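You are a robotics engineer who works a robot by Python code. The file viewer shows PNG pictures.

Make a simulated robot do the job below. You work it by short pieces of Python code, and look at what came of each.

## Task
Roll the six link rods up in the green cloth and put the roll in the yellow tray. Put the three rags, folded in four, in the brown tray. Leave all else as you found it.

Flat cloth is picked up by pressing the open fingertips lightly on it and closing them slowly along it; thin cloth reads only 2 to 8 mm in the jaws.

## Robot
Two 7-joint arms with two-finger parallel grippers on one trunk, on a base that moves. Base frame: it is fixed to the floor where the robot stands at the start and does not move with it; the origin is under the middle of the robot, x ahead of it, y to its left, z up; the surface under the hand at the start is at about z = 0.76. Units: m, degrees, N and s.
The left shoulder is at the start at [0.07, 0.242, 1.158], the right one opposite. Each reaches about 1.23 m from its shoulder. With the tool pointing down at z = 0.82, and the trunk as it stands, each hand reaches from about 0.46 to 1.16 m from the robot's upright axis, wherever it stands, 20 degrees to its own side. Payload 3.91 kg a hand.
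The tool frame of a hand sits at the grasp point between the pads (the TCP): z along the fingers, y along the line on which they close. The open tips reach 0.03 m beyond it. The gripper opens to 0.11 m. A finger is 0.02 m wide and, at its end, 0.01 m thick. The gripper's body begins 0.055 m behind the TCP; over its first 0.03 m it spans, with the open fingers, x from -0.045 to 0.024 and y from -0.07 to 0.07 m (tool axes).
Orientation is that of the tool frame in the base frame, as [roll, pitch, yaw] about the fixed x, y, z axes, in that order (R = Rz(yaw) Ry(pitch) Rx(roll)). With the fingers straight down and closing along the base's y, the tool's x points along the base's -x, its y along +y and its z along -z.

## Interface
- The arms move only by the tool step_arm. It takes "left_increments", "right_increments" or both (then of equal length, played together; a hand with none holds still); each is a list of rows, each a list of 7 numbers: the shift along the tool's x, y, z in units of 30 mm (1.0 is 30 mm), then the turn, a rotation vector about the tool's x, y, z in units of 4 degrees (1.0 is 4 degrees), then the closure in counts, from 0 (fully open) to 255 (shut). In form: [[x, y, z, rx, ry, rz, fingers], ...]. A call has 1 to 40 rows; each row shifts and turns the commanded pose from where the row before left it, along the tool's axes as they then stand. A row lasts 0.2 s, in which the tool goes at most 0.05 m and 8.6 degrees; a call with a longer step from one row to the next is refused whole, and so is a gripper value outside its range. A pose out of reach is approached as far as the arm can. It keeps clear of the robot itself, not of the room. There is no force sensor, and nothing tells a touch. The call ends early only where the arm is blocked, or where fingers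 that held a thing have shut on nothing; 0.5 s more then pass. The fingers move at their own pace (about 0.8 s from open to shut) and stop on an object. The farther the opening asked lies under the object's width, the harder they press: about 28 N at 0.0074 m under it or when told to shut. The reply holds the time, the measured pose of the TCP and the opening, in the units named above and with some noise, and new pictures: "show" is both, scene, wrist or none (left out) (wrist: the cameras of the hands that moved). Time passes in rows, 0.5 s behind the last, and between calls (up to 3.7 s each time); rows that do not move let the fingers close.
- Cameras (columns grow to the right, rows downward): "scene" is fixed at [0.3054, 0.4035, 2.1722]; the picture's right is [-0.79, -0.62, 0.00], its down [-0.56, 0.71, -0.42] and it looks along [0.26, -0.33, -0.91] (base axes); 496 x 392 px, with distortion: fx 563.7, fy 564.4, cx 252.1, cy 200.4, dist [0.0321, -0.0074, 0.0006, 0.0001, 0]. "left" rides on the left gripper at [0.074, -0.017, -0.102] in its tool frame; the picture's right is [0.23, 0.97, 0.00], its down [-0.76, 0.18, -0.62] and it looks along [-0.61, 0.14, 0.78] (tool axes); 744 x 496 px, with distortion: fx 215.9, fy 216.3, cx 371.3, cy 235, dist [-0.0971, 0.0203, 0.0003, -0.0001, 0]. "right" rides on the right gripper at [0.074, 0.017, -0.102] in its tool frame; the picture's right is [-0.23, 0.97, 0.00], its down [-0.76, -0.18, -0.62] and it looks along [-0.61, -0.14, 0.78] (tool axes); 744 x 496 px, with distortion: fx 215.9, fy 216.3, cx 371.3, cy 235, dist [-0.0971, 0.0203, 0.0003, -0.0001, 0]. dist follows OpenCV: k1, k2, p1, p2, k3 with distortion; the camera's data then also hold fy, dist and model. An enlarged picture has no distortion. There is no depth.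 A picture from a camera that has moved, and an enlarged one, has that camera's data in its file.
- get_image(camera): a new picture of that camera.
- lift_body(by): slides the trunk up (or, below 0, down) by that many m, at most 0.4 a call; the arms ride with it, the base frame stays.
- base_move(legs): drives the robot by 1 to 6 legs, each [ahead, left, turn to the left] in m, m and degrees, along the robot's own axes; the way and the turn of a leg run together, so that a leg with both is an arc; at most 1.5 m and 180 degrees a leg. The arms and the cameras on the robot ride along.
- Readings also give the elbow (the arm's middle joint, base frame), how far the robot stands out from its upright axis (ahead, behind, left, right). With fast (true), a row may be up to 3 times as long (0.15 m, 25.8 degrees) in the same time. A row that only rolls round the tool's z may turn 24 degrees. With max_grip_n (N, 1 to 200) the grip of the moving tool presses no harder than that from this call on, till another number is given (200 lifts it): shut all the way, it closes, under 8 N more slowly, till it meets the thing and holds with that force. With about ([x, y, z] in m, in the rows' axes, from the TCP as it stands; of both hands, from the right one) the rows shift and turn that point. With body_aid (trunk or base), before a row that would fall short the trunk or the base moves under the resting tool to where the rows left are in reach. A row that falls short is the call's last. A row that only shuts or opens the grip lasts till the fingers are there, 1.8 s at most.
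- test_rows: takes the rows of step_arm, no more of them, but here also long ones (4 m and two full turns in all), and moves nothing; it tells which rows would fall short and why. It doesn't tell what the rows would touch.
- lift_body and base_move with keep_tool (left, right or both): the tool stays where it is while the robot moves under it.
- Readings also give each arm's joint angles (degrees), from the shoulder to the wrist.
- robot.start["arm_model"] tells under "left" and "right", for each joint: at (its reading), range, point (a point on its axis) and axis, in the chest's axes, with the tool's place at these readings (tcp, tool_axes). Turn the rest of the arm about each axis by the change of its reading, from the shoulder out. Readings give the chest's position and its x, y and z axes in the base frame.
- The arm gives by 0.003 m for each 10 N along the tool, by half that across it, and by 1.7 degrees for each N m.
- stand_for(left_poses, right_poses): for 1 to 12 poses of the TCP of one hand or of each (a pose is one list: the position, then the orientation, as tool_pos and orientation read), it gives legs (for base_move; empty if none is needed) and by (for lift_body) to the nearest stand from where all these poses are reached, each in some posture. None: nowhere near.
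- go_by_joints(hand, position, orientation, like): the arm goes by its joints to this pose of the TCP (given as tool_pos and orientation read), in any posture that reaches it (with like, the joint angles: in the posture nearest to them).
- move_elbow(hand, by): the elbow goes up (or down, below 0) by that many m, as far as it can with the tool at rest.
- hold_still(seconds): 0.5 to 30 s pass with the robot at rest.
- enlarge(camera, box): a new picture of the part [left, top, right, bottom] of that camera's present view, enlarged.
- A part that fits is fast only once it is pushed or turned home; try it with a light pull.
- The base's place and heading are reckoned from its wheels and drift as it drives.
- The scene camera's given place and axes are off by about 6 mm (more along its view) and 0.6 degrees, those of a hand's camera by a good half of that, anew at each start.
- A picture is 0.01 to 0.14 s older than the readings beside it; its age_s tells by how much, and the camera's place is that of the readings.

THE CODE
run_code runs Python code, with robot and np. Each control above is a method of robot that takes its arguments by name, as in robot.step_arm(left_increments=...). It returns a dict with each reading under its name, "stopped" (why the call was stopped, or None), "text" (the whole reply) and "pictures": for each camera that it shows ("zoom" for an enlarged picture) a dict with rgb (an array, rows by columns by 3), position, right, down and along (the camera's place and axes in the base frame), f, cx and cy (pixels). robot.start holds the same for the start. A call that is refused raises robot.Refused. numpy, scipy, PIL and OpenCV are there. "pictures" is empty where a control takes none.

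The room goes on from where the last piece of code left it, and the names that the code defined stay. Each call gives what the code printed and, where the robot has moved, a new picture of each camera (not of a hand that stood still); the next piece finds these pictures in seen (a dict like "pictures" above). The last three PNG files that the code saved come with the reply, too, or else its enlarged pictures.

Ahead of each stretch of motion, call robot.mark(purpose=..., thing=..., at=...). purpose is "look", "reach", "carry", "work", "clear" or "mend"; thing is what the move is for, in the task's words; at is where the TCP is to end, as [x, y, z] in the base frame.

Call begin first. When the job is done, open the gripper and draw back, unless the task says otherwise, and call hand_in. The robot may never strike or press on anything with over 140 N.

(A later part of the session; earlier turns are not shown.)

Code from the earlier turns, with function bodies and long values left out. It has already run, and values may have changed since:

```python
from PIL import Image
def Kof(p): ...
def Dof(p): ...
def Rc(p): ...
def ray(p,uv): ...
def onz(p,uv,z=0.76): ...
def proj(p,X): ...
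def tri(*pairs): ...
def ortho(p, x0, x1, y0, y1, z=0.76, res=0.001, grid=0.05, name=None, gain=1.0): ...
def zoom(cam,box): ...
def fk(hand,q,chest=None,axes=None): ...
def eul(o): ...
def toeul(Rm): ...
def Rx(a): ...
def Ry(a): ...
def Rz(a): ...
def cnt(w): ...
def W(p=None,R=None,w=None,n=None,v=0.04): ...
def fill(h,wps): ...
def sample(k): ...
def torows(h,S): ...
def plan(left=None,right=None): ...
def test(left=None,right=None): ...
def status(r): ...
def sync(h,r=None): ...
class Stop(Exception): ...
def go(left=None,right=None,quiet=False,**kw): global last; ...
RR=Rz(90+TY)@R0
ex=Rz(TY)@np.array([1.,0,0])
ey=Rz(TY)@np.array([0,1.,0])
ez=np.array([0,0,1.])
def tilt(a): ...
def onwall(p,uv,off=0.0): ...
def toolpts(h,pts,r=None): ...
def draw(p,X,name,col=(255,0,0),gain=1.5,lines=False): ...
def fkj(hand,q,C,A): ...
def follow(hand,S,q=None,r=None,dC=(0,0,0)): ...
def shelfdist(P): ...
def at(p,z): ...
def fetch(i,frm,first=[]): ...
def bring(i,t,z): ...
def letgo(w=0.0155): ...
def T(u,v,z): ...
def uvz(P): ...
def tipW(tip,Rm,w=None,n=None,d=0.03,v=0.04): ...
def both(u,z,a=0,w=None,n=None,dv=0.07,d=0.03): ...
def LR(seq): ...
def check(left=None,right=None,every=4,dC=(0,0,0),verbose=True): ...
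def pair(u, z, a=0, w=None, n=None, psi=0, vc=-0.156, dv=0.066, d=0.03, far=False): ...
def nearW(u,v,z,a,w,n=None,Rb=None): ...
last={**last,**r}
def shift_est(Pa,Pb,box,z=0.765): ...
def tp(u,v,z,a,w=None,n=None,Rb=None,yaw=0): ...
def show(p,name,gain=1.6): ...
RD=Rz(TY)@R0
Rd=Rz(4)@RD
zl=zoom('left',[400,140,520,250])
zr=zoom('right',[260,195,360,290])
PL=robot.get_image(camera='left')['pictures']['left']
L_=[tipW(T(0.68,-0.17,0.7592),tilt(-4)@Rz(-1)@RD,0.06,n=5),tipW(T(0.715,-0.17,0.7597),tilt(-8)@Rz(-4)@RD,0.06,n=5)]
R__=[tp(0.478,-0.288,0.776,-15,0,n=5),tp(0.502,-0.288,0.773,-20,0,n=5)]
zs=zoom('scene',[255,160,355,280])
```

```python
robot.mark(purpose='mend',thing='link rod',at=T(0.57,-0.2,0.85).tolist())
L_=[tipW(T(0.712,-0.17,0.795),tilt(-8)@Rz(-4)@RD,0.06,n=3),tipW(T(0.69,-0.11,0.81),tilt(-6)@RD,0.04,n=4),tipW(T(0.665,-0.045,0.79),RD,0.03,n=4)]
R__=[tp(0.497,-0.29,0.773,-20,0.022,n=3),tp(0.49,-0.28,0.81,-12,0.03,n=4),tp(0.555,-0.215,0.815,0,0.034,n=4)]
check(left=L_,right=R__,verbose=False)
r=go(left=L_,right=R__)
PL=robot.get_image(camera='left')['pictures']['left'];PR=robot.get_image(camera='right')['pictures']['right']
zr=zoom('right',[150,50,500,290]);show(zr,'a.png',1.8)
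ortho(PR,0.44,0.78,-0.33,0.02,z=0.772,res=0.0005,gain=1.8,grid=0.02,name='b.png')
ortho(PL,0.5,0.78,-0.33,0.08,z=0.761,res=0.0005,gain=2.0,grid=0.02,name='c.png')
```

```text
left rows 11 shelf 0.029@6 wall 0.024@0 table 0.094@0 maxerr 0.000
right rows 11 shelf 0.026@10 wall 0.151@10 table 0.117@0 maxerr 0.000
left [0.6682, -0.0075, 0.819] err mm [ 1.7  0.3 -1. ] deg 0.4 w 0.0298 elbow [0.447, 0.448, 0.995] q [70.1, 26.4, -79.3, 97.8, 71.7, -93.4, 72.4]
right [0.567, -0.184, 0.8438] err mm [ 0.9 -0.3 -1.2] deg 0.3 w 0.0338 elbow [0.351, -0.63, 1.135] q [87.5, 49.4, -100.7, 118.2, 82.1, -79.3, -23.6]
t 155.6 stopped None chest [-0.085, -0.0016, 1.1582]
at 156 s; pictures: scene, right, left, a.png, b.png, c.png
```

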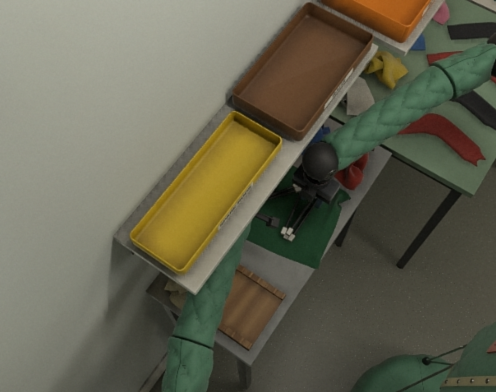

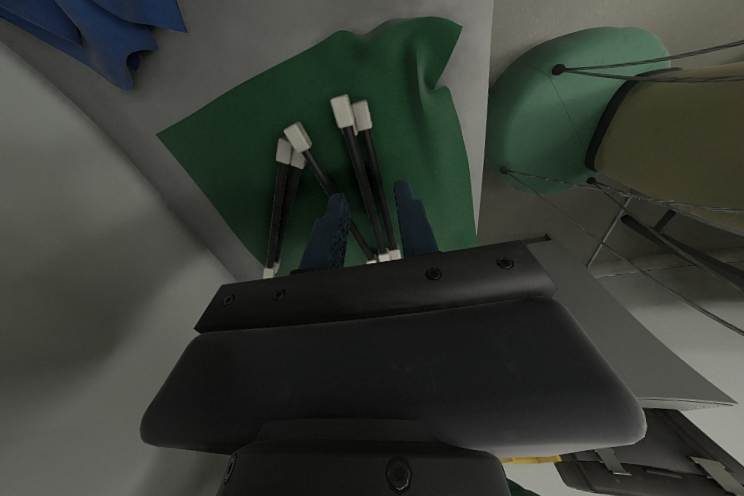

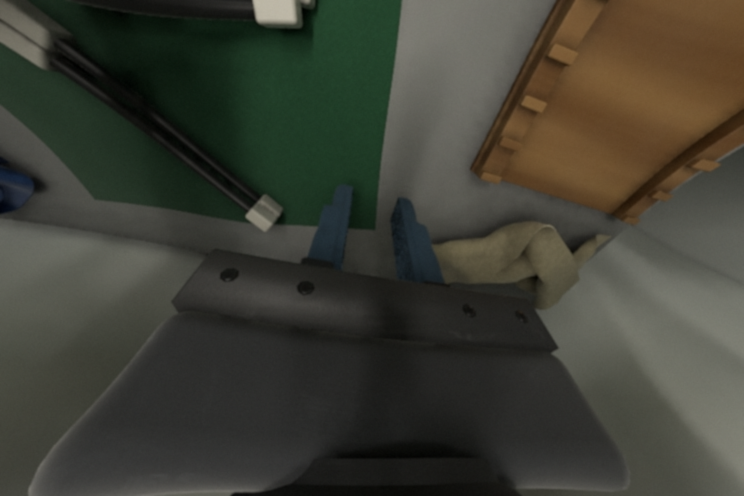

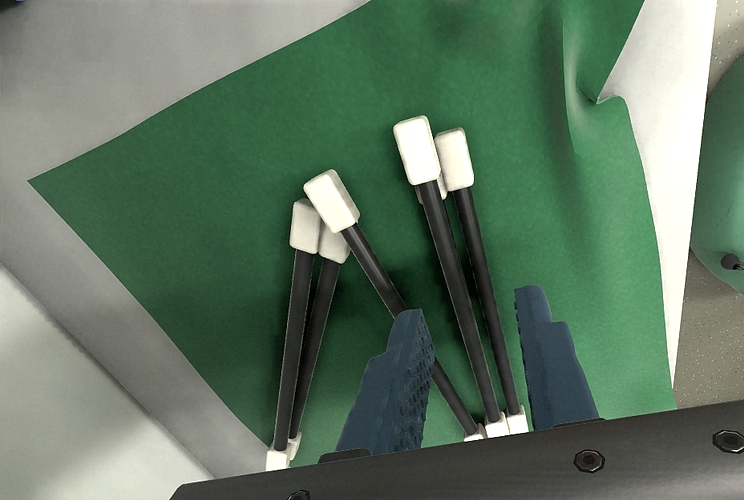

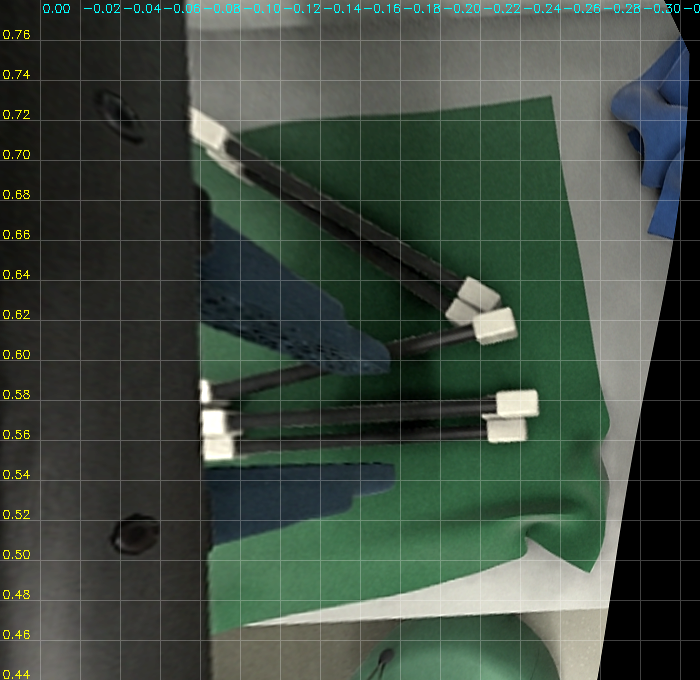

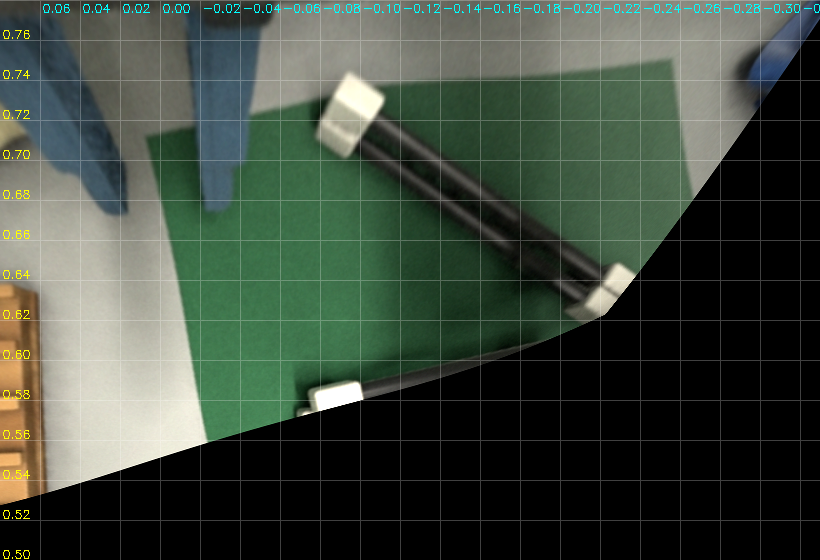

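```python
robot.mark(purpose='mend',thing='green cloth',at=T(0.715,-0.052,0.79).tolist())
sync('left')
Rt=tilt(-6)@RD
L_=[tipW(T(0.688,-0.056,0.768),Rt,0.012,n=4),tipW(T(0.690,-0.056,0.7595),Rt,0.012,n=2),tipW(T(0.716,-0.053,0.7595),Rt,0.012,n=5),W(n=1),tipW(T(0.714,-0.053,0.785),Rt,0.012,n=2),tipW(T(0.62,-0.04,0.812),RD,0.02,n=4),tipW(T(0.52,-0.045,0.81),RD,0.034,n=4)]
check(left=L_,verbose=False)
r=go(left=L_)
PR=robot.get_image(camera='right')['pictures']['right'];PL=robot.get_image(camera='left')['pictures']['left']
zr=zoom('right',[230,60,450,290]);show(zr,'a.png',1.8)
zl=zoom('left',[100,120,400,290]);show(zl,'b.png',1.8)
ortho(PL,0.44,0.78,-0.33,0.06,z=0.761,res=0.0005,gain=2.0,grid=0.02,name='c.png')
```

```text
left rows 22 shelf 0.026@17 wall 0.024@10 table 0.082@5 maxerr 0.000
left [0.5204, -0.0166, 0.8417] err mm [-1.3 -0.7  1.7] deg 0.1 w 0.0338 elbow [0.43, 0.476, 0.982] q [67.9, 29.6, -79.6, 117.0, 72.0, -97.6, 87.7]
right [0.5674, -0.1841, 0.8438] err mm [ 1.3 -0.4 -1.2] deg 0.3 w 0.0338 elbow [0.351, -0.63, 1.135] q [87.4, 49.3, -100.7, 118.0, 82.1, -79.2, -23.7]
t 161.2 stopped None chest [-0.0859, -0.0017, 1.1586]
at 161 s; pictures: scene, left, a.png, b.png, c.png
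```

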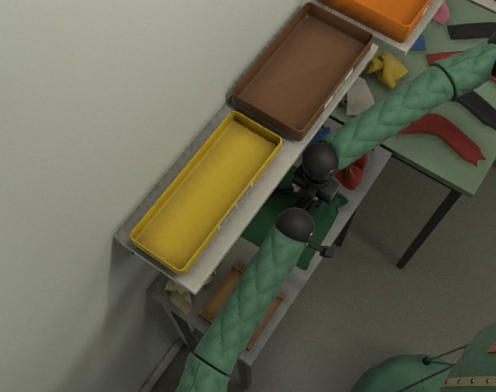

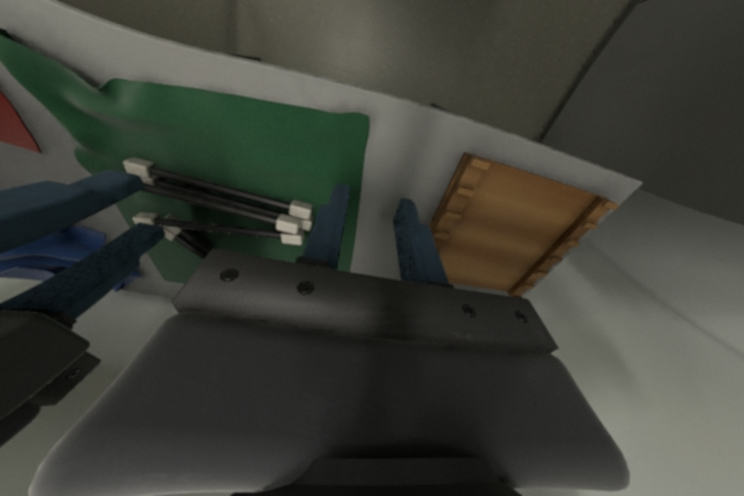

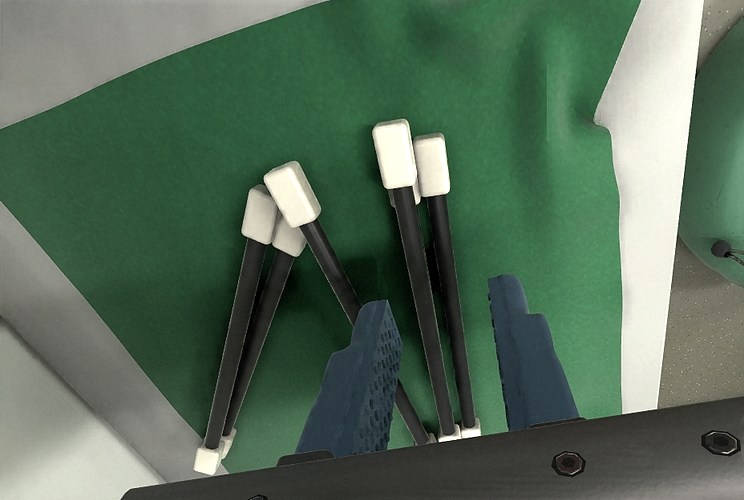

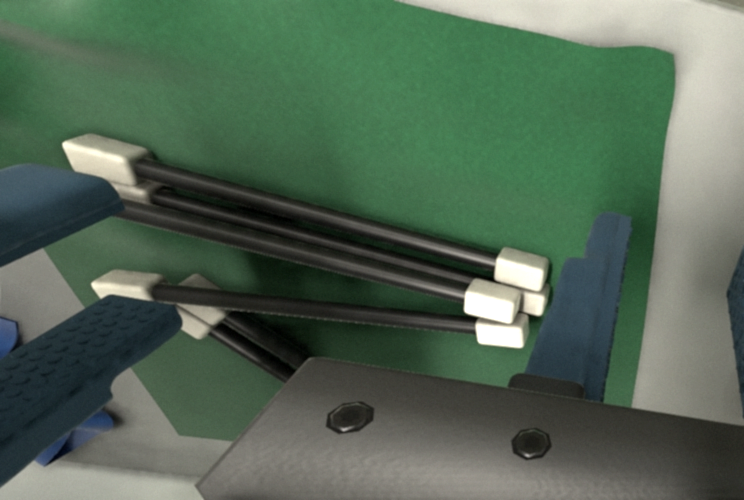

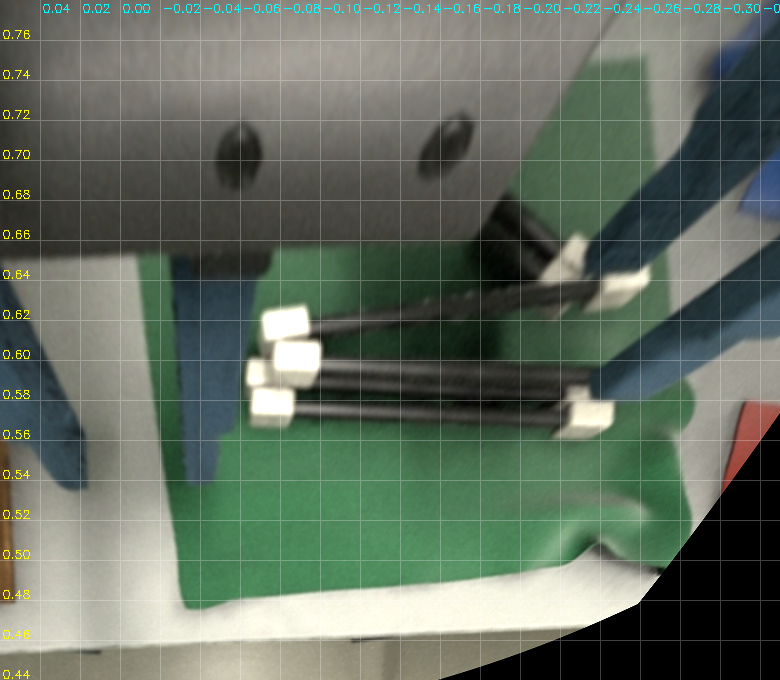

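```python
def line3(pa,la,pb,lb,ends):
    # plane of the line in view b, cut with rays through 'ends' in view a
    db=ray(pb,lb);nb=np.cross(db[0],db[1]);ob=np.array(pb['position']);oa=np.array(pa['position'])
    d=ray(pa,ends);return oa+d*(((ob-oa)@nb)/(d@nb))[:,None]
r6=line3(zr,None,zl,[[150,168],[497,262]],[[437,197],[469,424]])
r4=line3(zr,None,zl,[[125,211],[466,291]],[[403,189],[446,434]])
r3=line3(zr,None,zl,[[155,292],[477,326]],[[308,222],[424,440]])
for n,x in (('6',r6),('4',r4),('3',r3)):
    U=uvz(x);d=U[1]-U[0];print(n,U.round(4).tolist(),'mid',U.mean(0).round(4),'len %.3f'%np.linalg.norm(d),'psi %.1f'%np.degrees(np.arctan2(-d[0],d[1])))
print('pair top',uvz(onz(zr,[[257,243]],0.768)),uvz(onz(zr,[[211,447]],0.780)))
print('pair low',uvz(onz(zr,[[285,255]],0.768)),uvz(onz(zr,[[228,430]],0.768)))
print('cloth',uvz(onz(PL,[[367,114],[130,80],[350,262]],0.761)),uvz(onz(PR,[[158,134]],0.761)))
```

```text
6 [[0.5515, -0.2438, 0.7694], [0.5624, -0.1217, 0.7712]] mid [ 0.5569 -0.1827  0.7703] len 0.123 psi -5.1
4 [[0.5614, -0.2531, 0.7844], [0.5751, -0.1247, 0.7791]] mid [ 0.5683 -0.1889  0.7817] len 0.129 psi -6.1
3 [[0.5981, -0.2507, 0.7868], [0.5847, -0.1344, 0.7905]] mid [ 0.5914 -0.1925  0.7886] len 0.117 psi 6.5
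pair top [[ 0.6295 -0.2427  0.768 ]] [[ 0.7056 -0.1457  0.78  ]]
pair low [[ 0.6205 -0.2352  0.768 ]] [[ 0.7    -0.1459  0.768 ]]
cloth [[ 0.4723 -0.0606  0.761 ]
 [ 0.4836 -0.2395  0.761 ]
 [ 0.6336 -0.0464  0.761 ]] [[ 0.726  -0.2957  0.761 ]]
at 161 s; pictures: none, as the robot has not moved
```

```python
PSI=3.3
def rp(u,v,z,psi,w=None,n=None): return tipW(T(u,v,z),Rz(psi)@RR,w,n)
robot.mark(purpose='mend',thing='link rod',at=T(0.562,-0.195,0.793).tolist())
sync('right')
r=go(right=[rp(0.562,-0.195,0.793,-5,0.029,n=3),W(n=1)],quiet=True)
zr=zoom('right',[280,60,450,290]);show(zr,'a.png',1.8)
sync('right')
r=go(right=[rp(0.562,-0.195,0.7635,-5,0.029,n=4),W(w=0.012,n=1)],max_grip_n=12)
zr=zoom('right',[280,30,450,290]);show(zr,'b.png',1.8)
```

```text
left [0.5204, -0.0166, 0.8416] err mm [-1.3 -0.7  1.6] deg 0.1 w 0.0338 elbow [0.43, 0.476, 0.982] q [67.9, 29.5, -79.6, 117.0, 72.0, -97.6, 87.7]
right [0.5719, -0.1627, 0.7936] err mm [-0.1  0.6  0.1] deg 0.2 w 0.019 elbow [0.369, -0.609, 1.106] q [83.5, 46.1, -101.5, 115.5, 78.1, -77.3, -17.0]
t 168.8 stopped None chest [-0.0858, -0.0015, 1.1586]
at 169 s; pictures: scene, right, a.png, b.png
```

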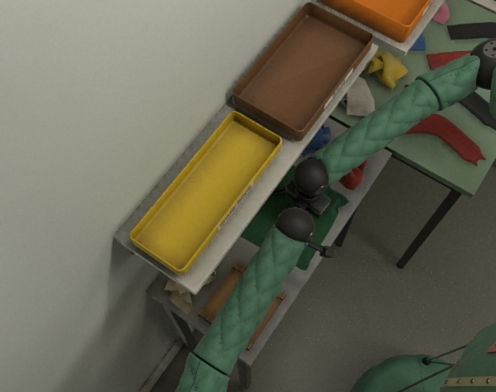

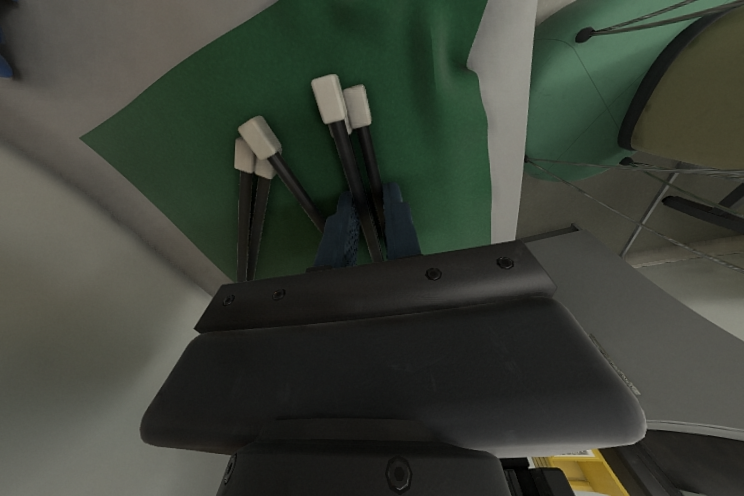

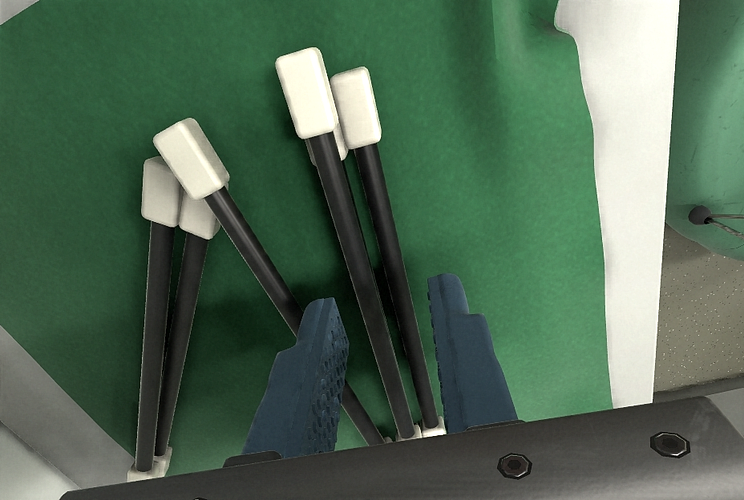

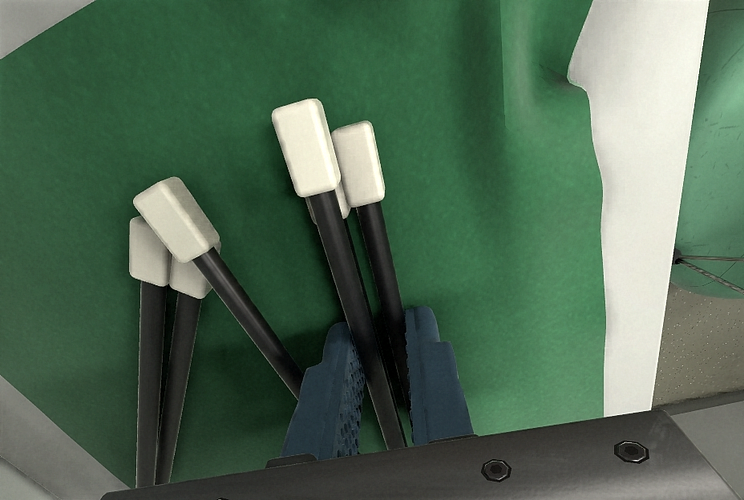

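```python
r=go(right=[rp(0.563,-0.195,0.766,-4.5,0.012,n=1),rp(0.5715,-0.196,0.766,PSI,0.012,n=5),rp(0.5715,-0.196,0.7637,PSI,0.012,n=1)],quiet=True)
r=go(right=[W(w=0.024,n=1),rp(0.5715,-0.196,0.795,PSI,0.024,n=3),rp(0.592,-0.188,0.797,6.5,0.017,n=2)])
zr=zoom('right',[250,60,450,290]);show(zr,'a.png',1.8)
zl=zoom('left',[100,130,360,290]);show(zl,'b.png',1.8)
ortho(zr,0.54,0.74,-0.27,-0.05,z=0.770,res=0.0003,gain=1.8,grid=0.02,name='c.png')
```

```text
left [0.5206, -0.0166, 0.8415] err mm [-1.1 -0.7  1.5] deg 0.1 w 0.0338 elbow [0.43, 0.475, 0.982] q [68.0, 29.5, -79.6, 117.1, 72.0, -97.6, 87.8]
right [0.6014, -0.1544, 0.8272] err mm [-0.2  0.3  0.2] deg 0.3 w 0.017 elbow [0.381, -0.598, 1.125] q [86.2, 44.6, -100.4, 112.8, 81.5, -78.6, -30.6]
t 174.3 stopped None chest [-0.0852, -0.0013, 1.1578]
at 174 s; pictures: scene, right, a.png, b.png, c.png
```

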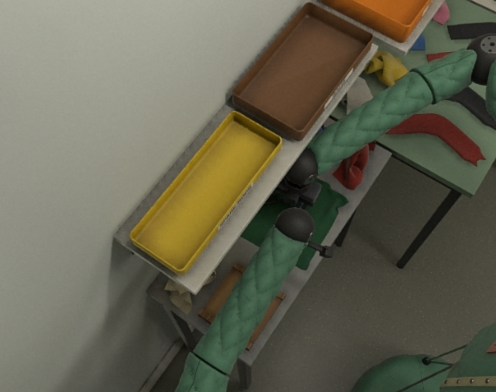

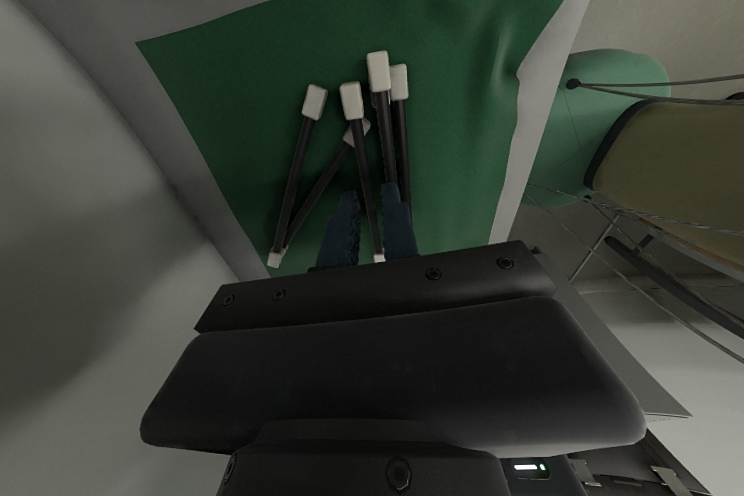

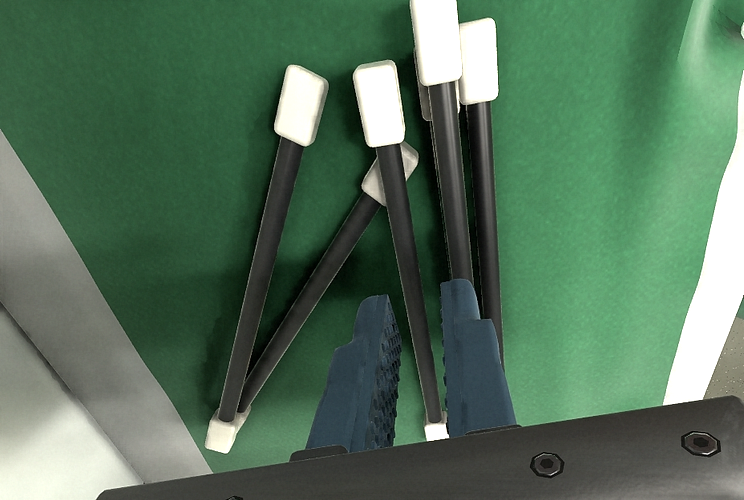

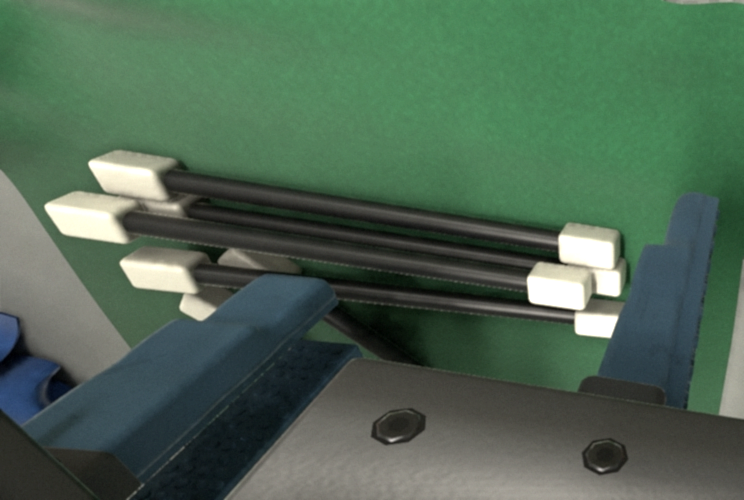

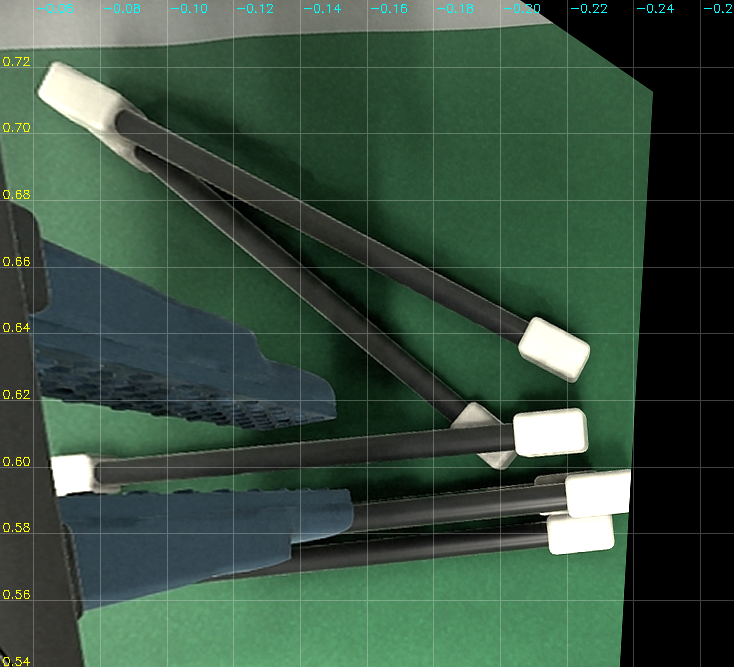

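```python
a=onz(zr,[[291,142]],0.768)[0];b=onz(zr,[[227,418]],0.780)[0];print(a,b,np.linalg.norm(b-a))
def rodframe(a,b):
    e=(b-a)/np.linalg.norm(b-a);x=-e;zt=-ez-(-ez@x)*x;zt/=np.linalg.norm(zt);return np.stack([x,np.cross(zt,x),zt],1)
Rg=rodframe(a,b);m=(a+b)/2+np.array([0.0007,0.002,0]);print(m,toeul(Rg))
robot.mark(purpose='mend',thing='link rod',at=(m+ez*0.024).tolist())
sync('right')
wp=[tipW(m+ez*0.022,Rg,0.017,n=6),W(n=1)]
check(right=wp,verbose=False)
r=go(right=wp,quiet=True)
zr=zoom('right',[280,40,450,290]);draw(zr,[m+(b-a)*s for s in np.linspace(-0.5,0.5,7)],'a.png')
print('rod6/4/3 right blocks',uvz(onz(seen['right'],[[399,78]],0.773)),uvz(onz(seen['right'],[[378,68]],0.785)))
```

```text
[ 0.6409 -0.2064  0.768 ] [ 0.696  -0.0958  0.78  ] 0.12415488131534401
[ 0.6692 -0.1491  0.774 ] [-180.        5.5465 -116.4686]
right rows 7 shelf 0.012@4 wall 0.037@5 table 0.118@5 maxerr 0.000
rod6/4/3 right blocks [[ 0.5665 -0.2587  0.773 ]] [[ 0.579  -0.2652  0.785 ]]
at 176 s; pictures: scene, right, a.png
```

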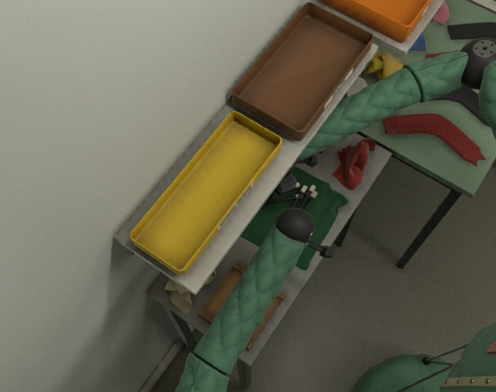

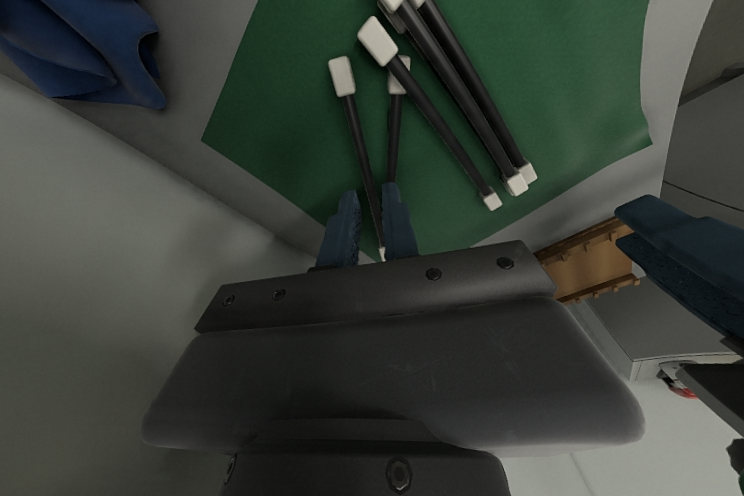

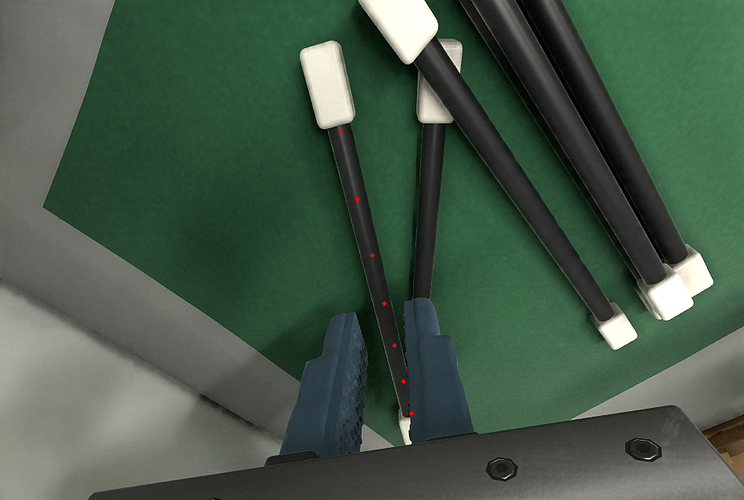

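```python
r=robot.move_elbow(hand='right',by=-0.1);last={**last,**r};print(r['right_elbow'])
sync('right')
r=go(right=[tipW(m-ez*0.006,Rg,0.017,n=3),W(w=0.0,n=1)],max_grip_n=15);
assert 0.005<r['right_width']<0.009
e_s=Rz(PSI)@ey
c6=T(0.5665,-0.2587,0)+e_s*0.074;print(uvz(c6))
tg=c6-Rz(PSI)@ex*0.0012
wp=[tipW(m+ez*0.016,Rg,0,n=2),tipW(at((m+tg)/2,0.803),Rz(-12)@RR,0,n=4),tipW(at(tg,0.797),Rz(PSI)@RR,0,n=4),W(n=1)]
check(right=wp,verbose=False)
r=go(right=wp,quiet=True);sync('right')
r=go(right=[tipW(at(tg,0.786),Rz(PSI)@RR,0,n=2)])
zr=zoom('right',[260,30,450,290]);show(zr,'a.png')
zl=zoom('left',[100,130,360,290]);show(zl,'b.png',1.8)
```

```text
[0.369, -0.581, 1.01]
left [0.5204, -0.0167, 0.8414] err mm [-1.3 -0.8  1.4] deg 0.1 w 0.0338 elbow [0.43, 0.475, 0.981] q [68.0, 29.5, -79.6, 117.0, 72.0, -97.6, 87.7]
right [0.6676, -0.1512, 0.801] err mm [-0.3  0.5  3.1] deg 0.3 w 0.0068 elbow [0.367, -0.578, 0.998] q [66.9, 41.9, -77.0, 103.8, 72.7, -85.7, -3.8]
t 179.3 stopped None chest [-0.0861, -0.0013, 1.1575]
[ 0.5622 -0.1848  0.    ]
right rows 11 shelf 0.034@5 wall 0.037@0 table 0.103@0 maxerr 0.000
left [0.5204, -0.0167, 0.8417] err mm [-1.3 -0.8  1.7] deg 0.1 w 0.0338 elbow [0.43, 0.476, 0.981] q [68.0, 29.5, -79.6, 117.1, 72.0, -97.6, 87.8]
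right [0.5706, -0.1538, 0.8159] err mm [ 0.1 -0.5 -0.1] deg 0.4 w 0.0066 elbow [0.35, -0.606, 1.018] q [68.9, 45.7, -81.2, 116.2, 73.6, -90.7, -27.2]
t 182.7 stopped None chest [-0.0858, -0.0016, 1.1577]
at 183 s; pictures: scene, right, a.png, b.png
```

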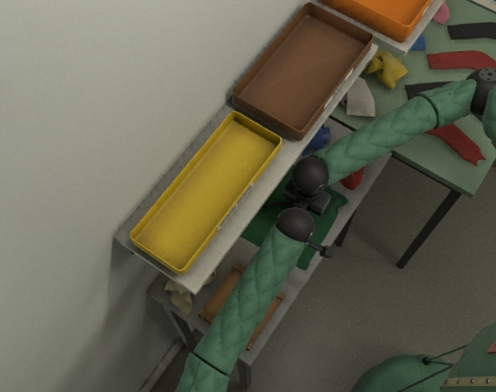

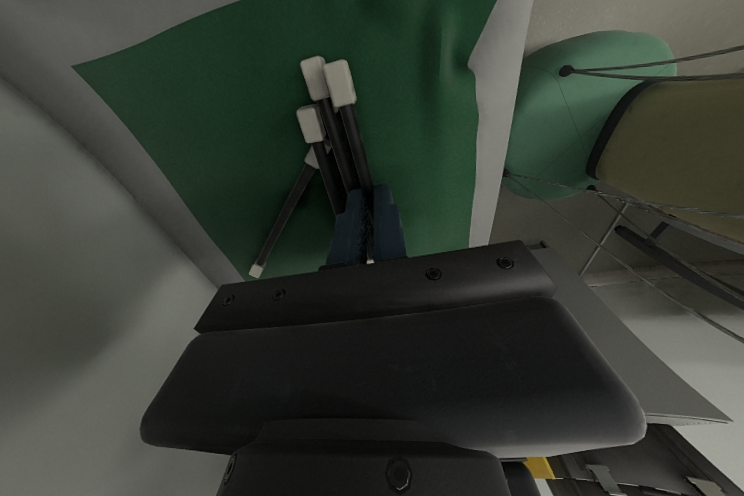

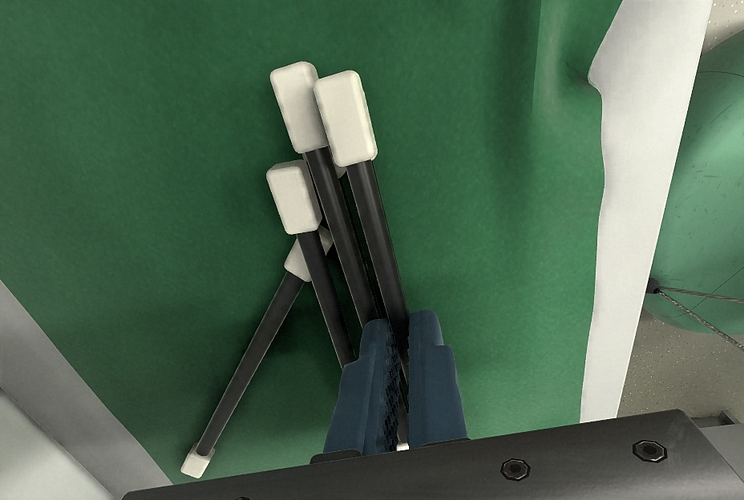

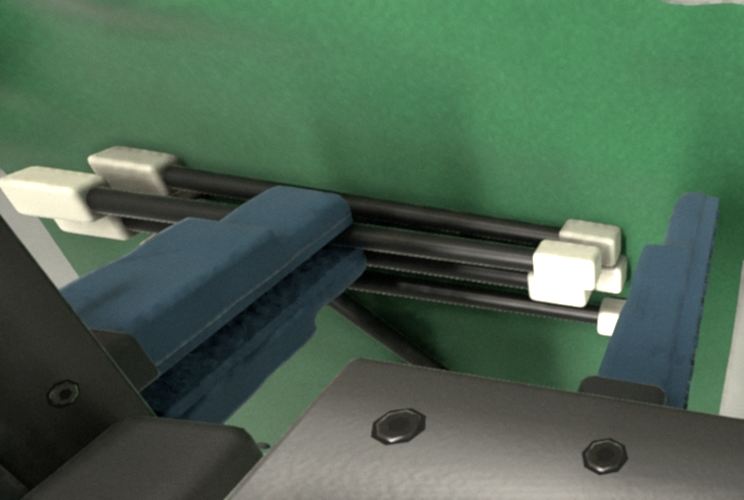

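```python
a=onz(zr,[[294,275]],0.768)[0];b=onz(zr,[[203,452]],0.768)[0];print(a,b,np.linalg.norm(b-a))
r=go(right=[tipW(at(tg,0.7845),Rz(PSI)@RR,0,n=1),W(w=0.014,n=1)],quiet=True)
Rg=rodframe(a,b);m=a+(b-a)/np.linalg.norm(b-a)*0.064
wp=[tipW(at(tg,0.802),Rz(PSI)@RR,0.016,n=2),tipW(at(m,0.797),Rg,0.02,n=7),W(n=1)]
check(right=wp,verbose=False)
r=go(right=wp)
zr=zoom('right',[280,20,540,290]);draw(zr,[m+(b-a)*s for s in np.linspace(-0.5,0.5,7)],'a.png')
zl=zoom('left',[100,130,360,290]);show(zl,'b.png',1.8)
```

```text
[ 0.6117 -0.1795  0.768 ] [ 0.6934 -0.0869  0.768 ] 0.12348777881560535
right rows 10 shelf 0.037@2 wall 0.049@9 table 0.121@0 maxerr 0.000
left [0.5203, -0.0166, 0.8417] err mm [-1.4 -0.7  1.7] deg 0.1 w 0.0338 elbow [0.43, 0.475, 0.982] q [68.0, 29.5, -79.6, 117.1, 72.0, -97.7, 87.8]
right [0.6535, -0.1317, 0.8266] err mm [-0.5 -0.2 -0.4] deg 0.4 w 0.0197 elbow [0.385, -0.558, 1.003] q [68.2, 39.2, -76.4, 105.0, 73.0, -93.7, 14.7]
t 185.5 stopped None chest [-0.0853, -0.0013, 1.1578]
at 186 s; pictures: scene, right, a.png, b.png
```

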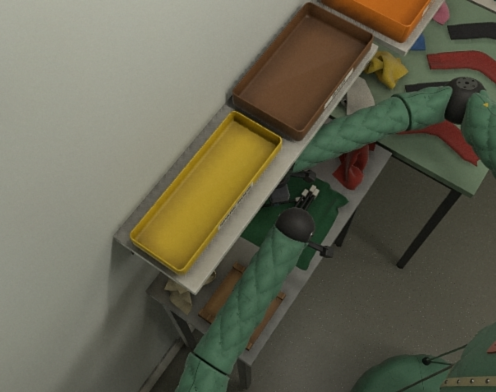

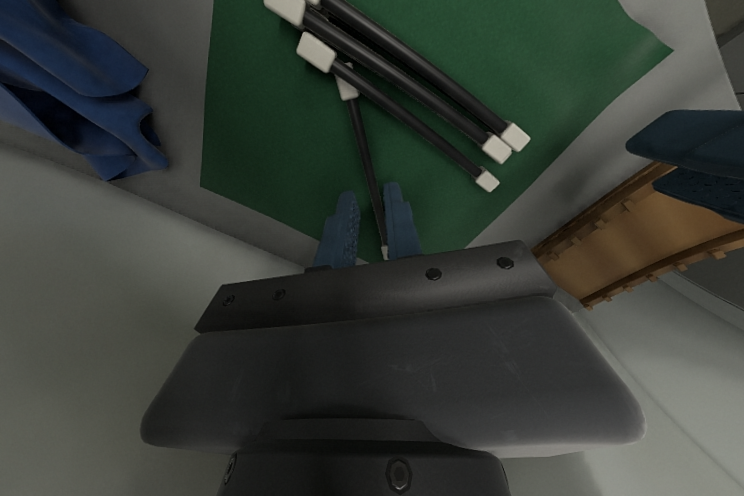

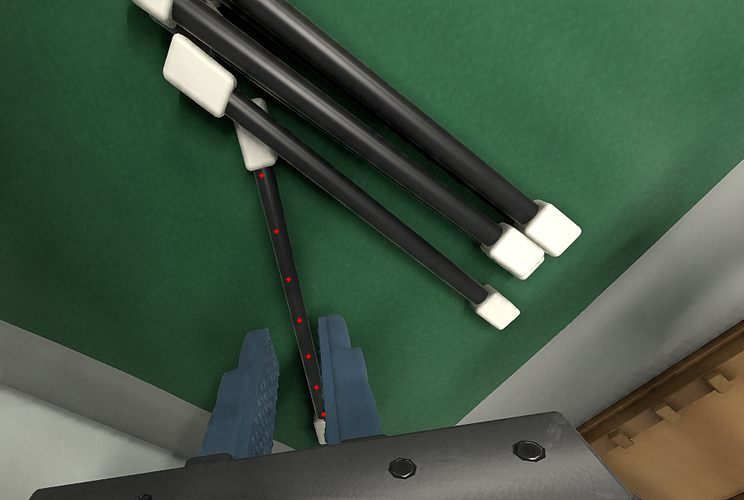

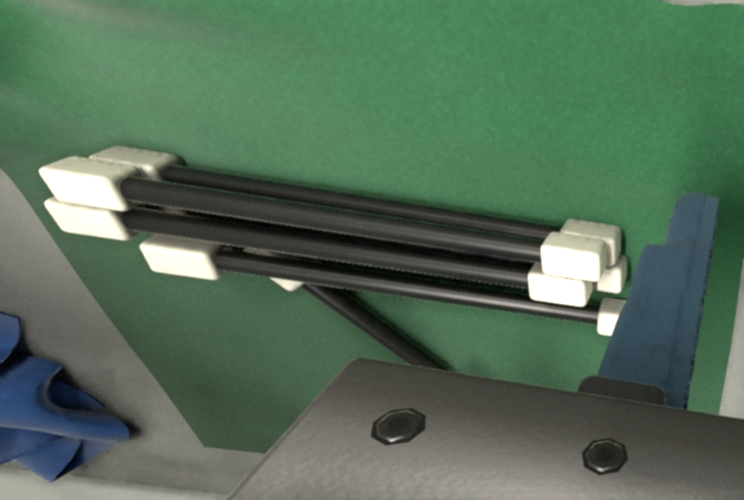

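```python
sync('right')
r=go(right=[tipW(at(m,0.7628),Rg,0.02,n=3),W(w=0.0,n=1)],quiet=True);print(r['right_width'],r['right_tool_pos'])
assert 0.005<r['right_width']<0.009
e=(b-a)/np.linalg.norm(b-a)
wp=[tipW(at(m+e*0.003,0.7638),Rg,0,n=1),tipW(at(m+e*0.028,0.764),Rg,0,n=2),tipW(at(m+e*0.028,0.797),Rg,0,n=2),tipW(T(0.615,-0.183,0.80),Rz(PSI)@RR,0,n=8)]
check(right=wp,verbose=False)
r=go(right=wp)
zr=zoom('right',[280,30,480,290]);show(zr,'a.png')
zl=zoom('left',[100,130,360,290]);show(zl,'b.png',1.8)
ortho(zr,0.54,0.66,-0.27,-0.05,z=0.770,res=0.0003,gain=1.8,grid=0.02,name='c.png')
```

```text
0.0066 [0.6552, -0.1313, 0.7931]
right rows 13 shelf 0.036@11 wall 0.029@5 table 0.089@0 maxerr 0.000
left [0.5199, -0.0169, 0.8413] err mm [-1.8 -1.   1.3] deg 0.1 w 0.0338 elbow [0.43, 0.476, 0.982] q [67.9, 29.5, -79.7, 117.1, 71.9, -97.6, 87.8]
right [0.6247, -0.1493, 0.8307] err mm [ 0.4 -0.9  0.7] deg 0.5 w 0.0066 elbow [0.369, -0.586, 1.024] q [70.3, 43.0, -79.7, 109.5, 74.9, -91.0, -31.9]
t 190.5 stopped None chest [-0.0858, -0.0017, 1.1587]
at 191 s; pictures: scene, right, a.png, b.png, c.png
```

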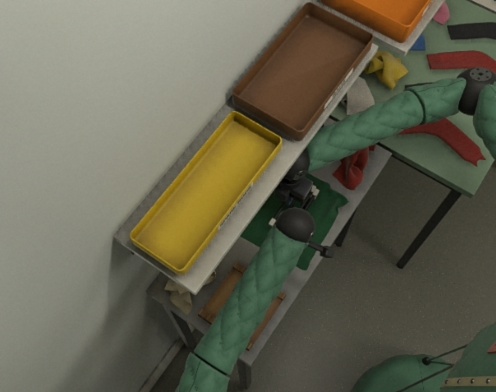

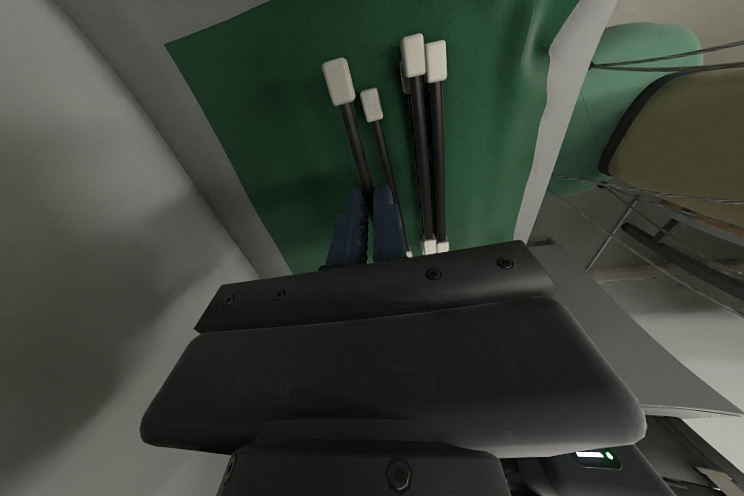

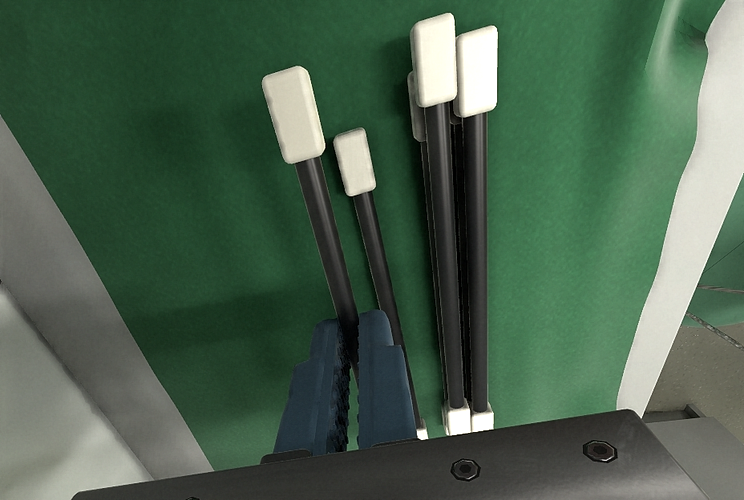

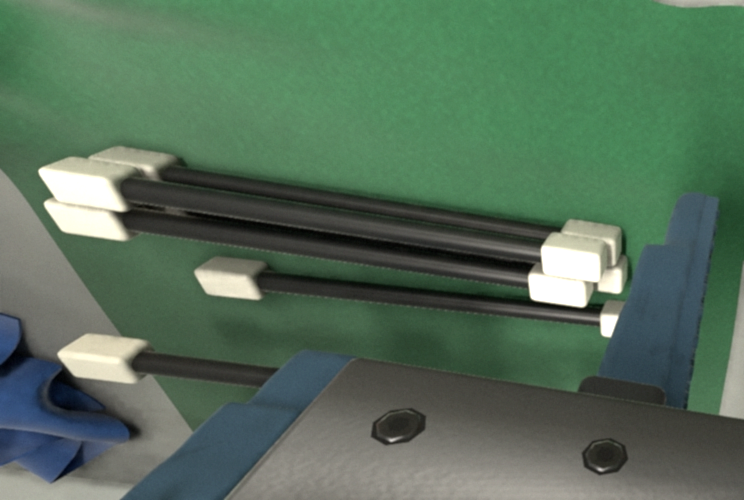

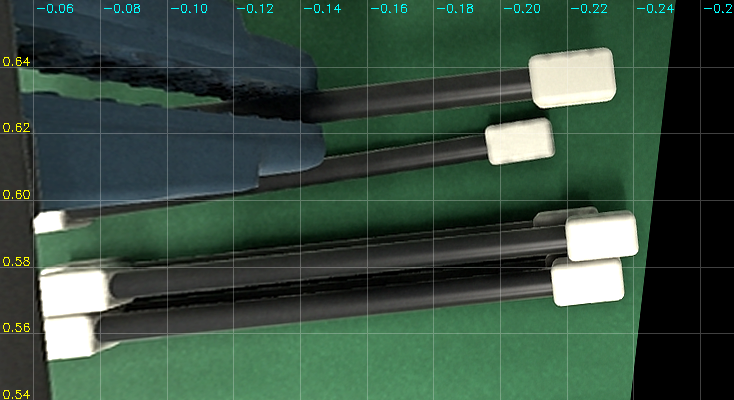

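```python
sync('right')
wp=[rp(0.6205,-0.172,0.78,PSI,0,n=2),rp(0.6205,-0.172,0.7638,PSI,0,n=3),rp(0.6055,-0.183,0.7638,PSI,0,n=5),W(n=1),rp(0.609,-0.183,0.775,PSI,0,n=2),rp(0.604,-0.181,0.795,PSI,0,n=2)]
r=go(right=wp)
zr=zoom('right',[280,30,480,290]);show(zr,'a.png')
zl=zoom('left',[100,130,360,290]);show(zl,'b.png',1.8)
ortho(zr,0.54,0.66,-0.27,-0.05,z=0.773,res=0.0003,gain=1.8,grid=0.02,name='c.png')
```

```text
left [0.5201, -0.0167, 0.8411] err mm [-1.6 -0.8  1.1] deg 0.1 w 0.0338 elbow [0.43, 0.475, 0.982] q [67.9, 29.5, -79.7, 117.1, 71.9, -97.6, 87.8]
right [0.6128, -0.1467, 0.8241] err mm [-0.4  0.3 -0.9] deg 0.2 w 0.0066 elbow [0.368, -0.587, 1.022] q [70.0, 43.1, -80.4, 110.8, 74.4, -91.2, -30.5]
t 194.0 stopped None chest [-0.0857, -0.0013, 1.1586]
at 194 s; pictures: scene, right, a.png, b.png, c.png
```

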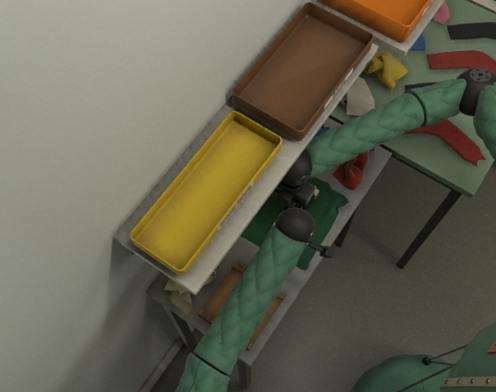

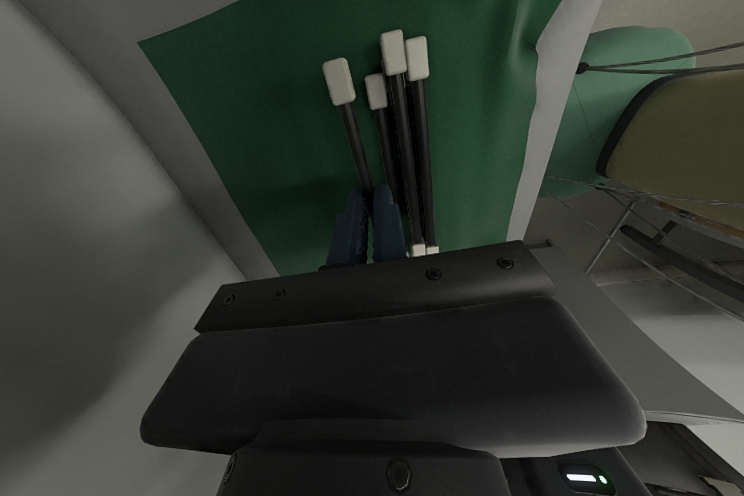

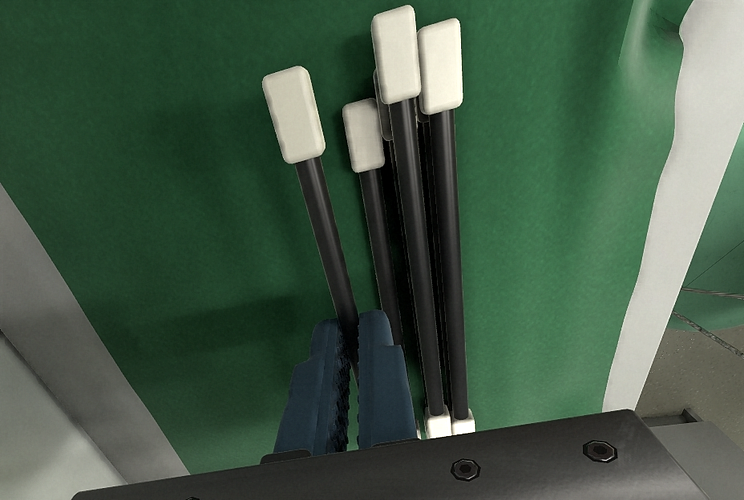

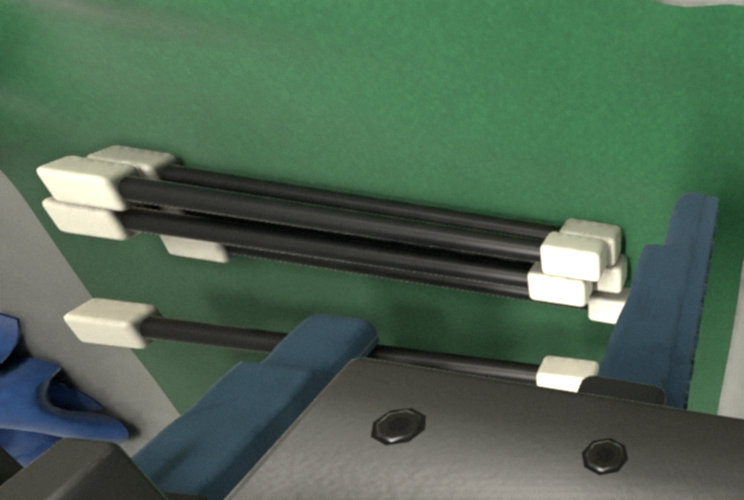

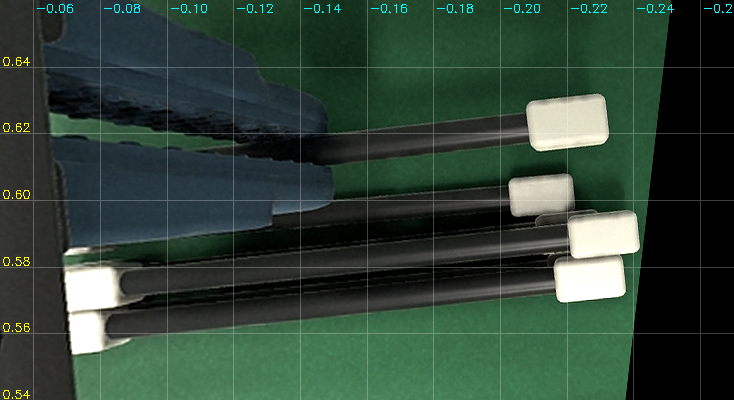

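```python
sync('right')
tg=np.array([0.5955,-0.1425,0])
r=go(right=[tipW(at(tg,0.791),Rz(PSI+1)@RR,0,n=2),W(n=1)],quiet=True);sync('right')
r=go(right=[tipW(at(tg,0.7845),Rz(PSI+1)@RR,0,n=2),W(w=0.014,n=1)],quiet=True)
robot.mark(purpose='reach',thing='green cloth',at=T(0.50,-0.27,0.83).tolist())
wp=[tipW(at(tg,0.802),Rz(PSI+1)@RR,0.016,n=2),tipW(T(0.55,-0.23,0.812),Rz(-40)@RR,0.03,n=7),tipW(T(0.515,-0.275,0.805),Rz(PSI)@RD,0.034,n=7)]
check(right=wp,verbose=False)
r=go(right=wp)
PR=robot.get_image(camera='right')['pictures']['right'];PL=robot.get_image(camera='left')['pictures']['left']
zr=zoom('right',[270,60,620,290]);show(zr,'a.png')
zl=zoom('left',[100,70,420,290]);show(zl,'b.png',1.8)
a=ortho(PL,0.44,0.66,-0.16,0.02,z=0.761,res=0.0004,gain=1.8,grid=0.02);b=ortho(PR,0.44,0.66,-0.32,-0.14,z=0.761,res=0.0004,gain=1.8,grid=0.02)
Image.fromarray(np.hstack([a,b])).save('c.png')
```

```text
right rows 16 shelf 0.028@6 wall 0.118@0 table 0.120@0 maxerr 0.000
left [0.52, -0.0168, 0.8412] err mm [-1.7 -0.9  1.2] deg 0.1 w 0.0338 elbow [0.429, 0.476, 0.981] q [67.9, 29.6, -79.6, 117.0, 72.1, -97.6, 87.7]
right [0.5291, -0.2463, 0.8349] err mm [-0.4 -0.5 -0.1] deg 0.4 w 0.0328 elbow [0.267, -0.676, 1.019] q [63.0, 56.8, -73.4, 123.1, 74.0, -92.2, 56.9]
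t 199.3 stopped None chest [-0.0867, -0.0024, 1.1572]
at 199 s; pictures: scene, right, a.png, b.png, c.png
```

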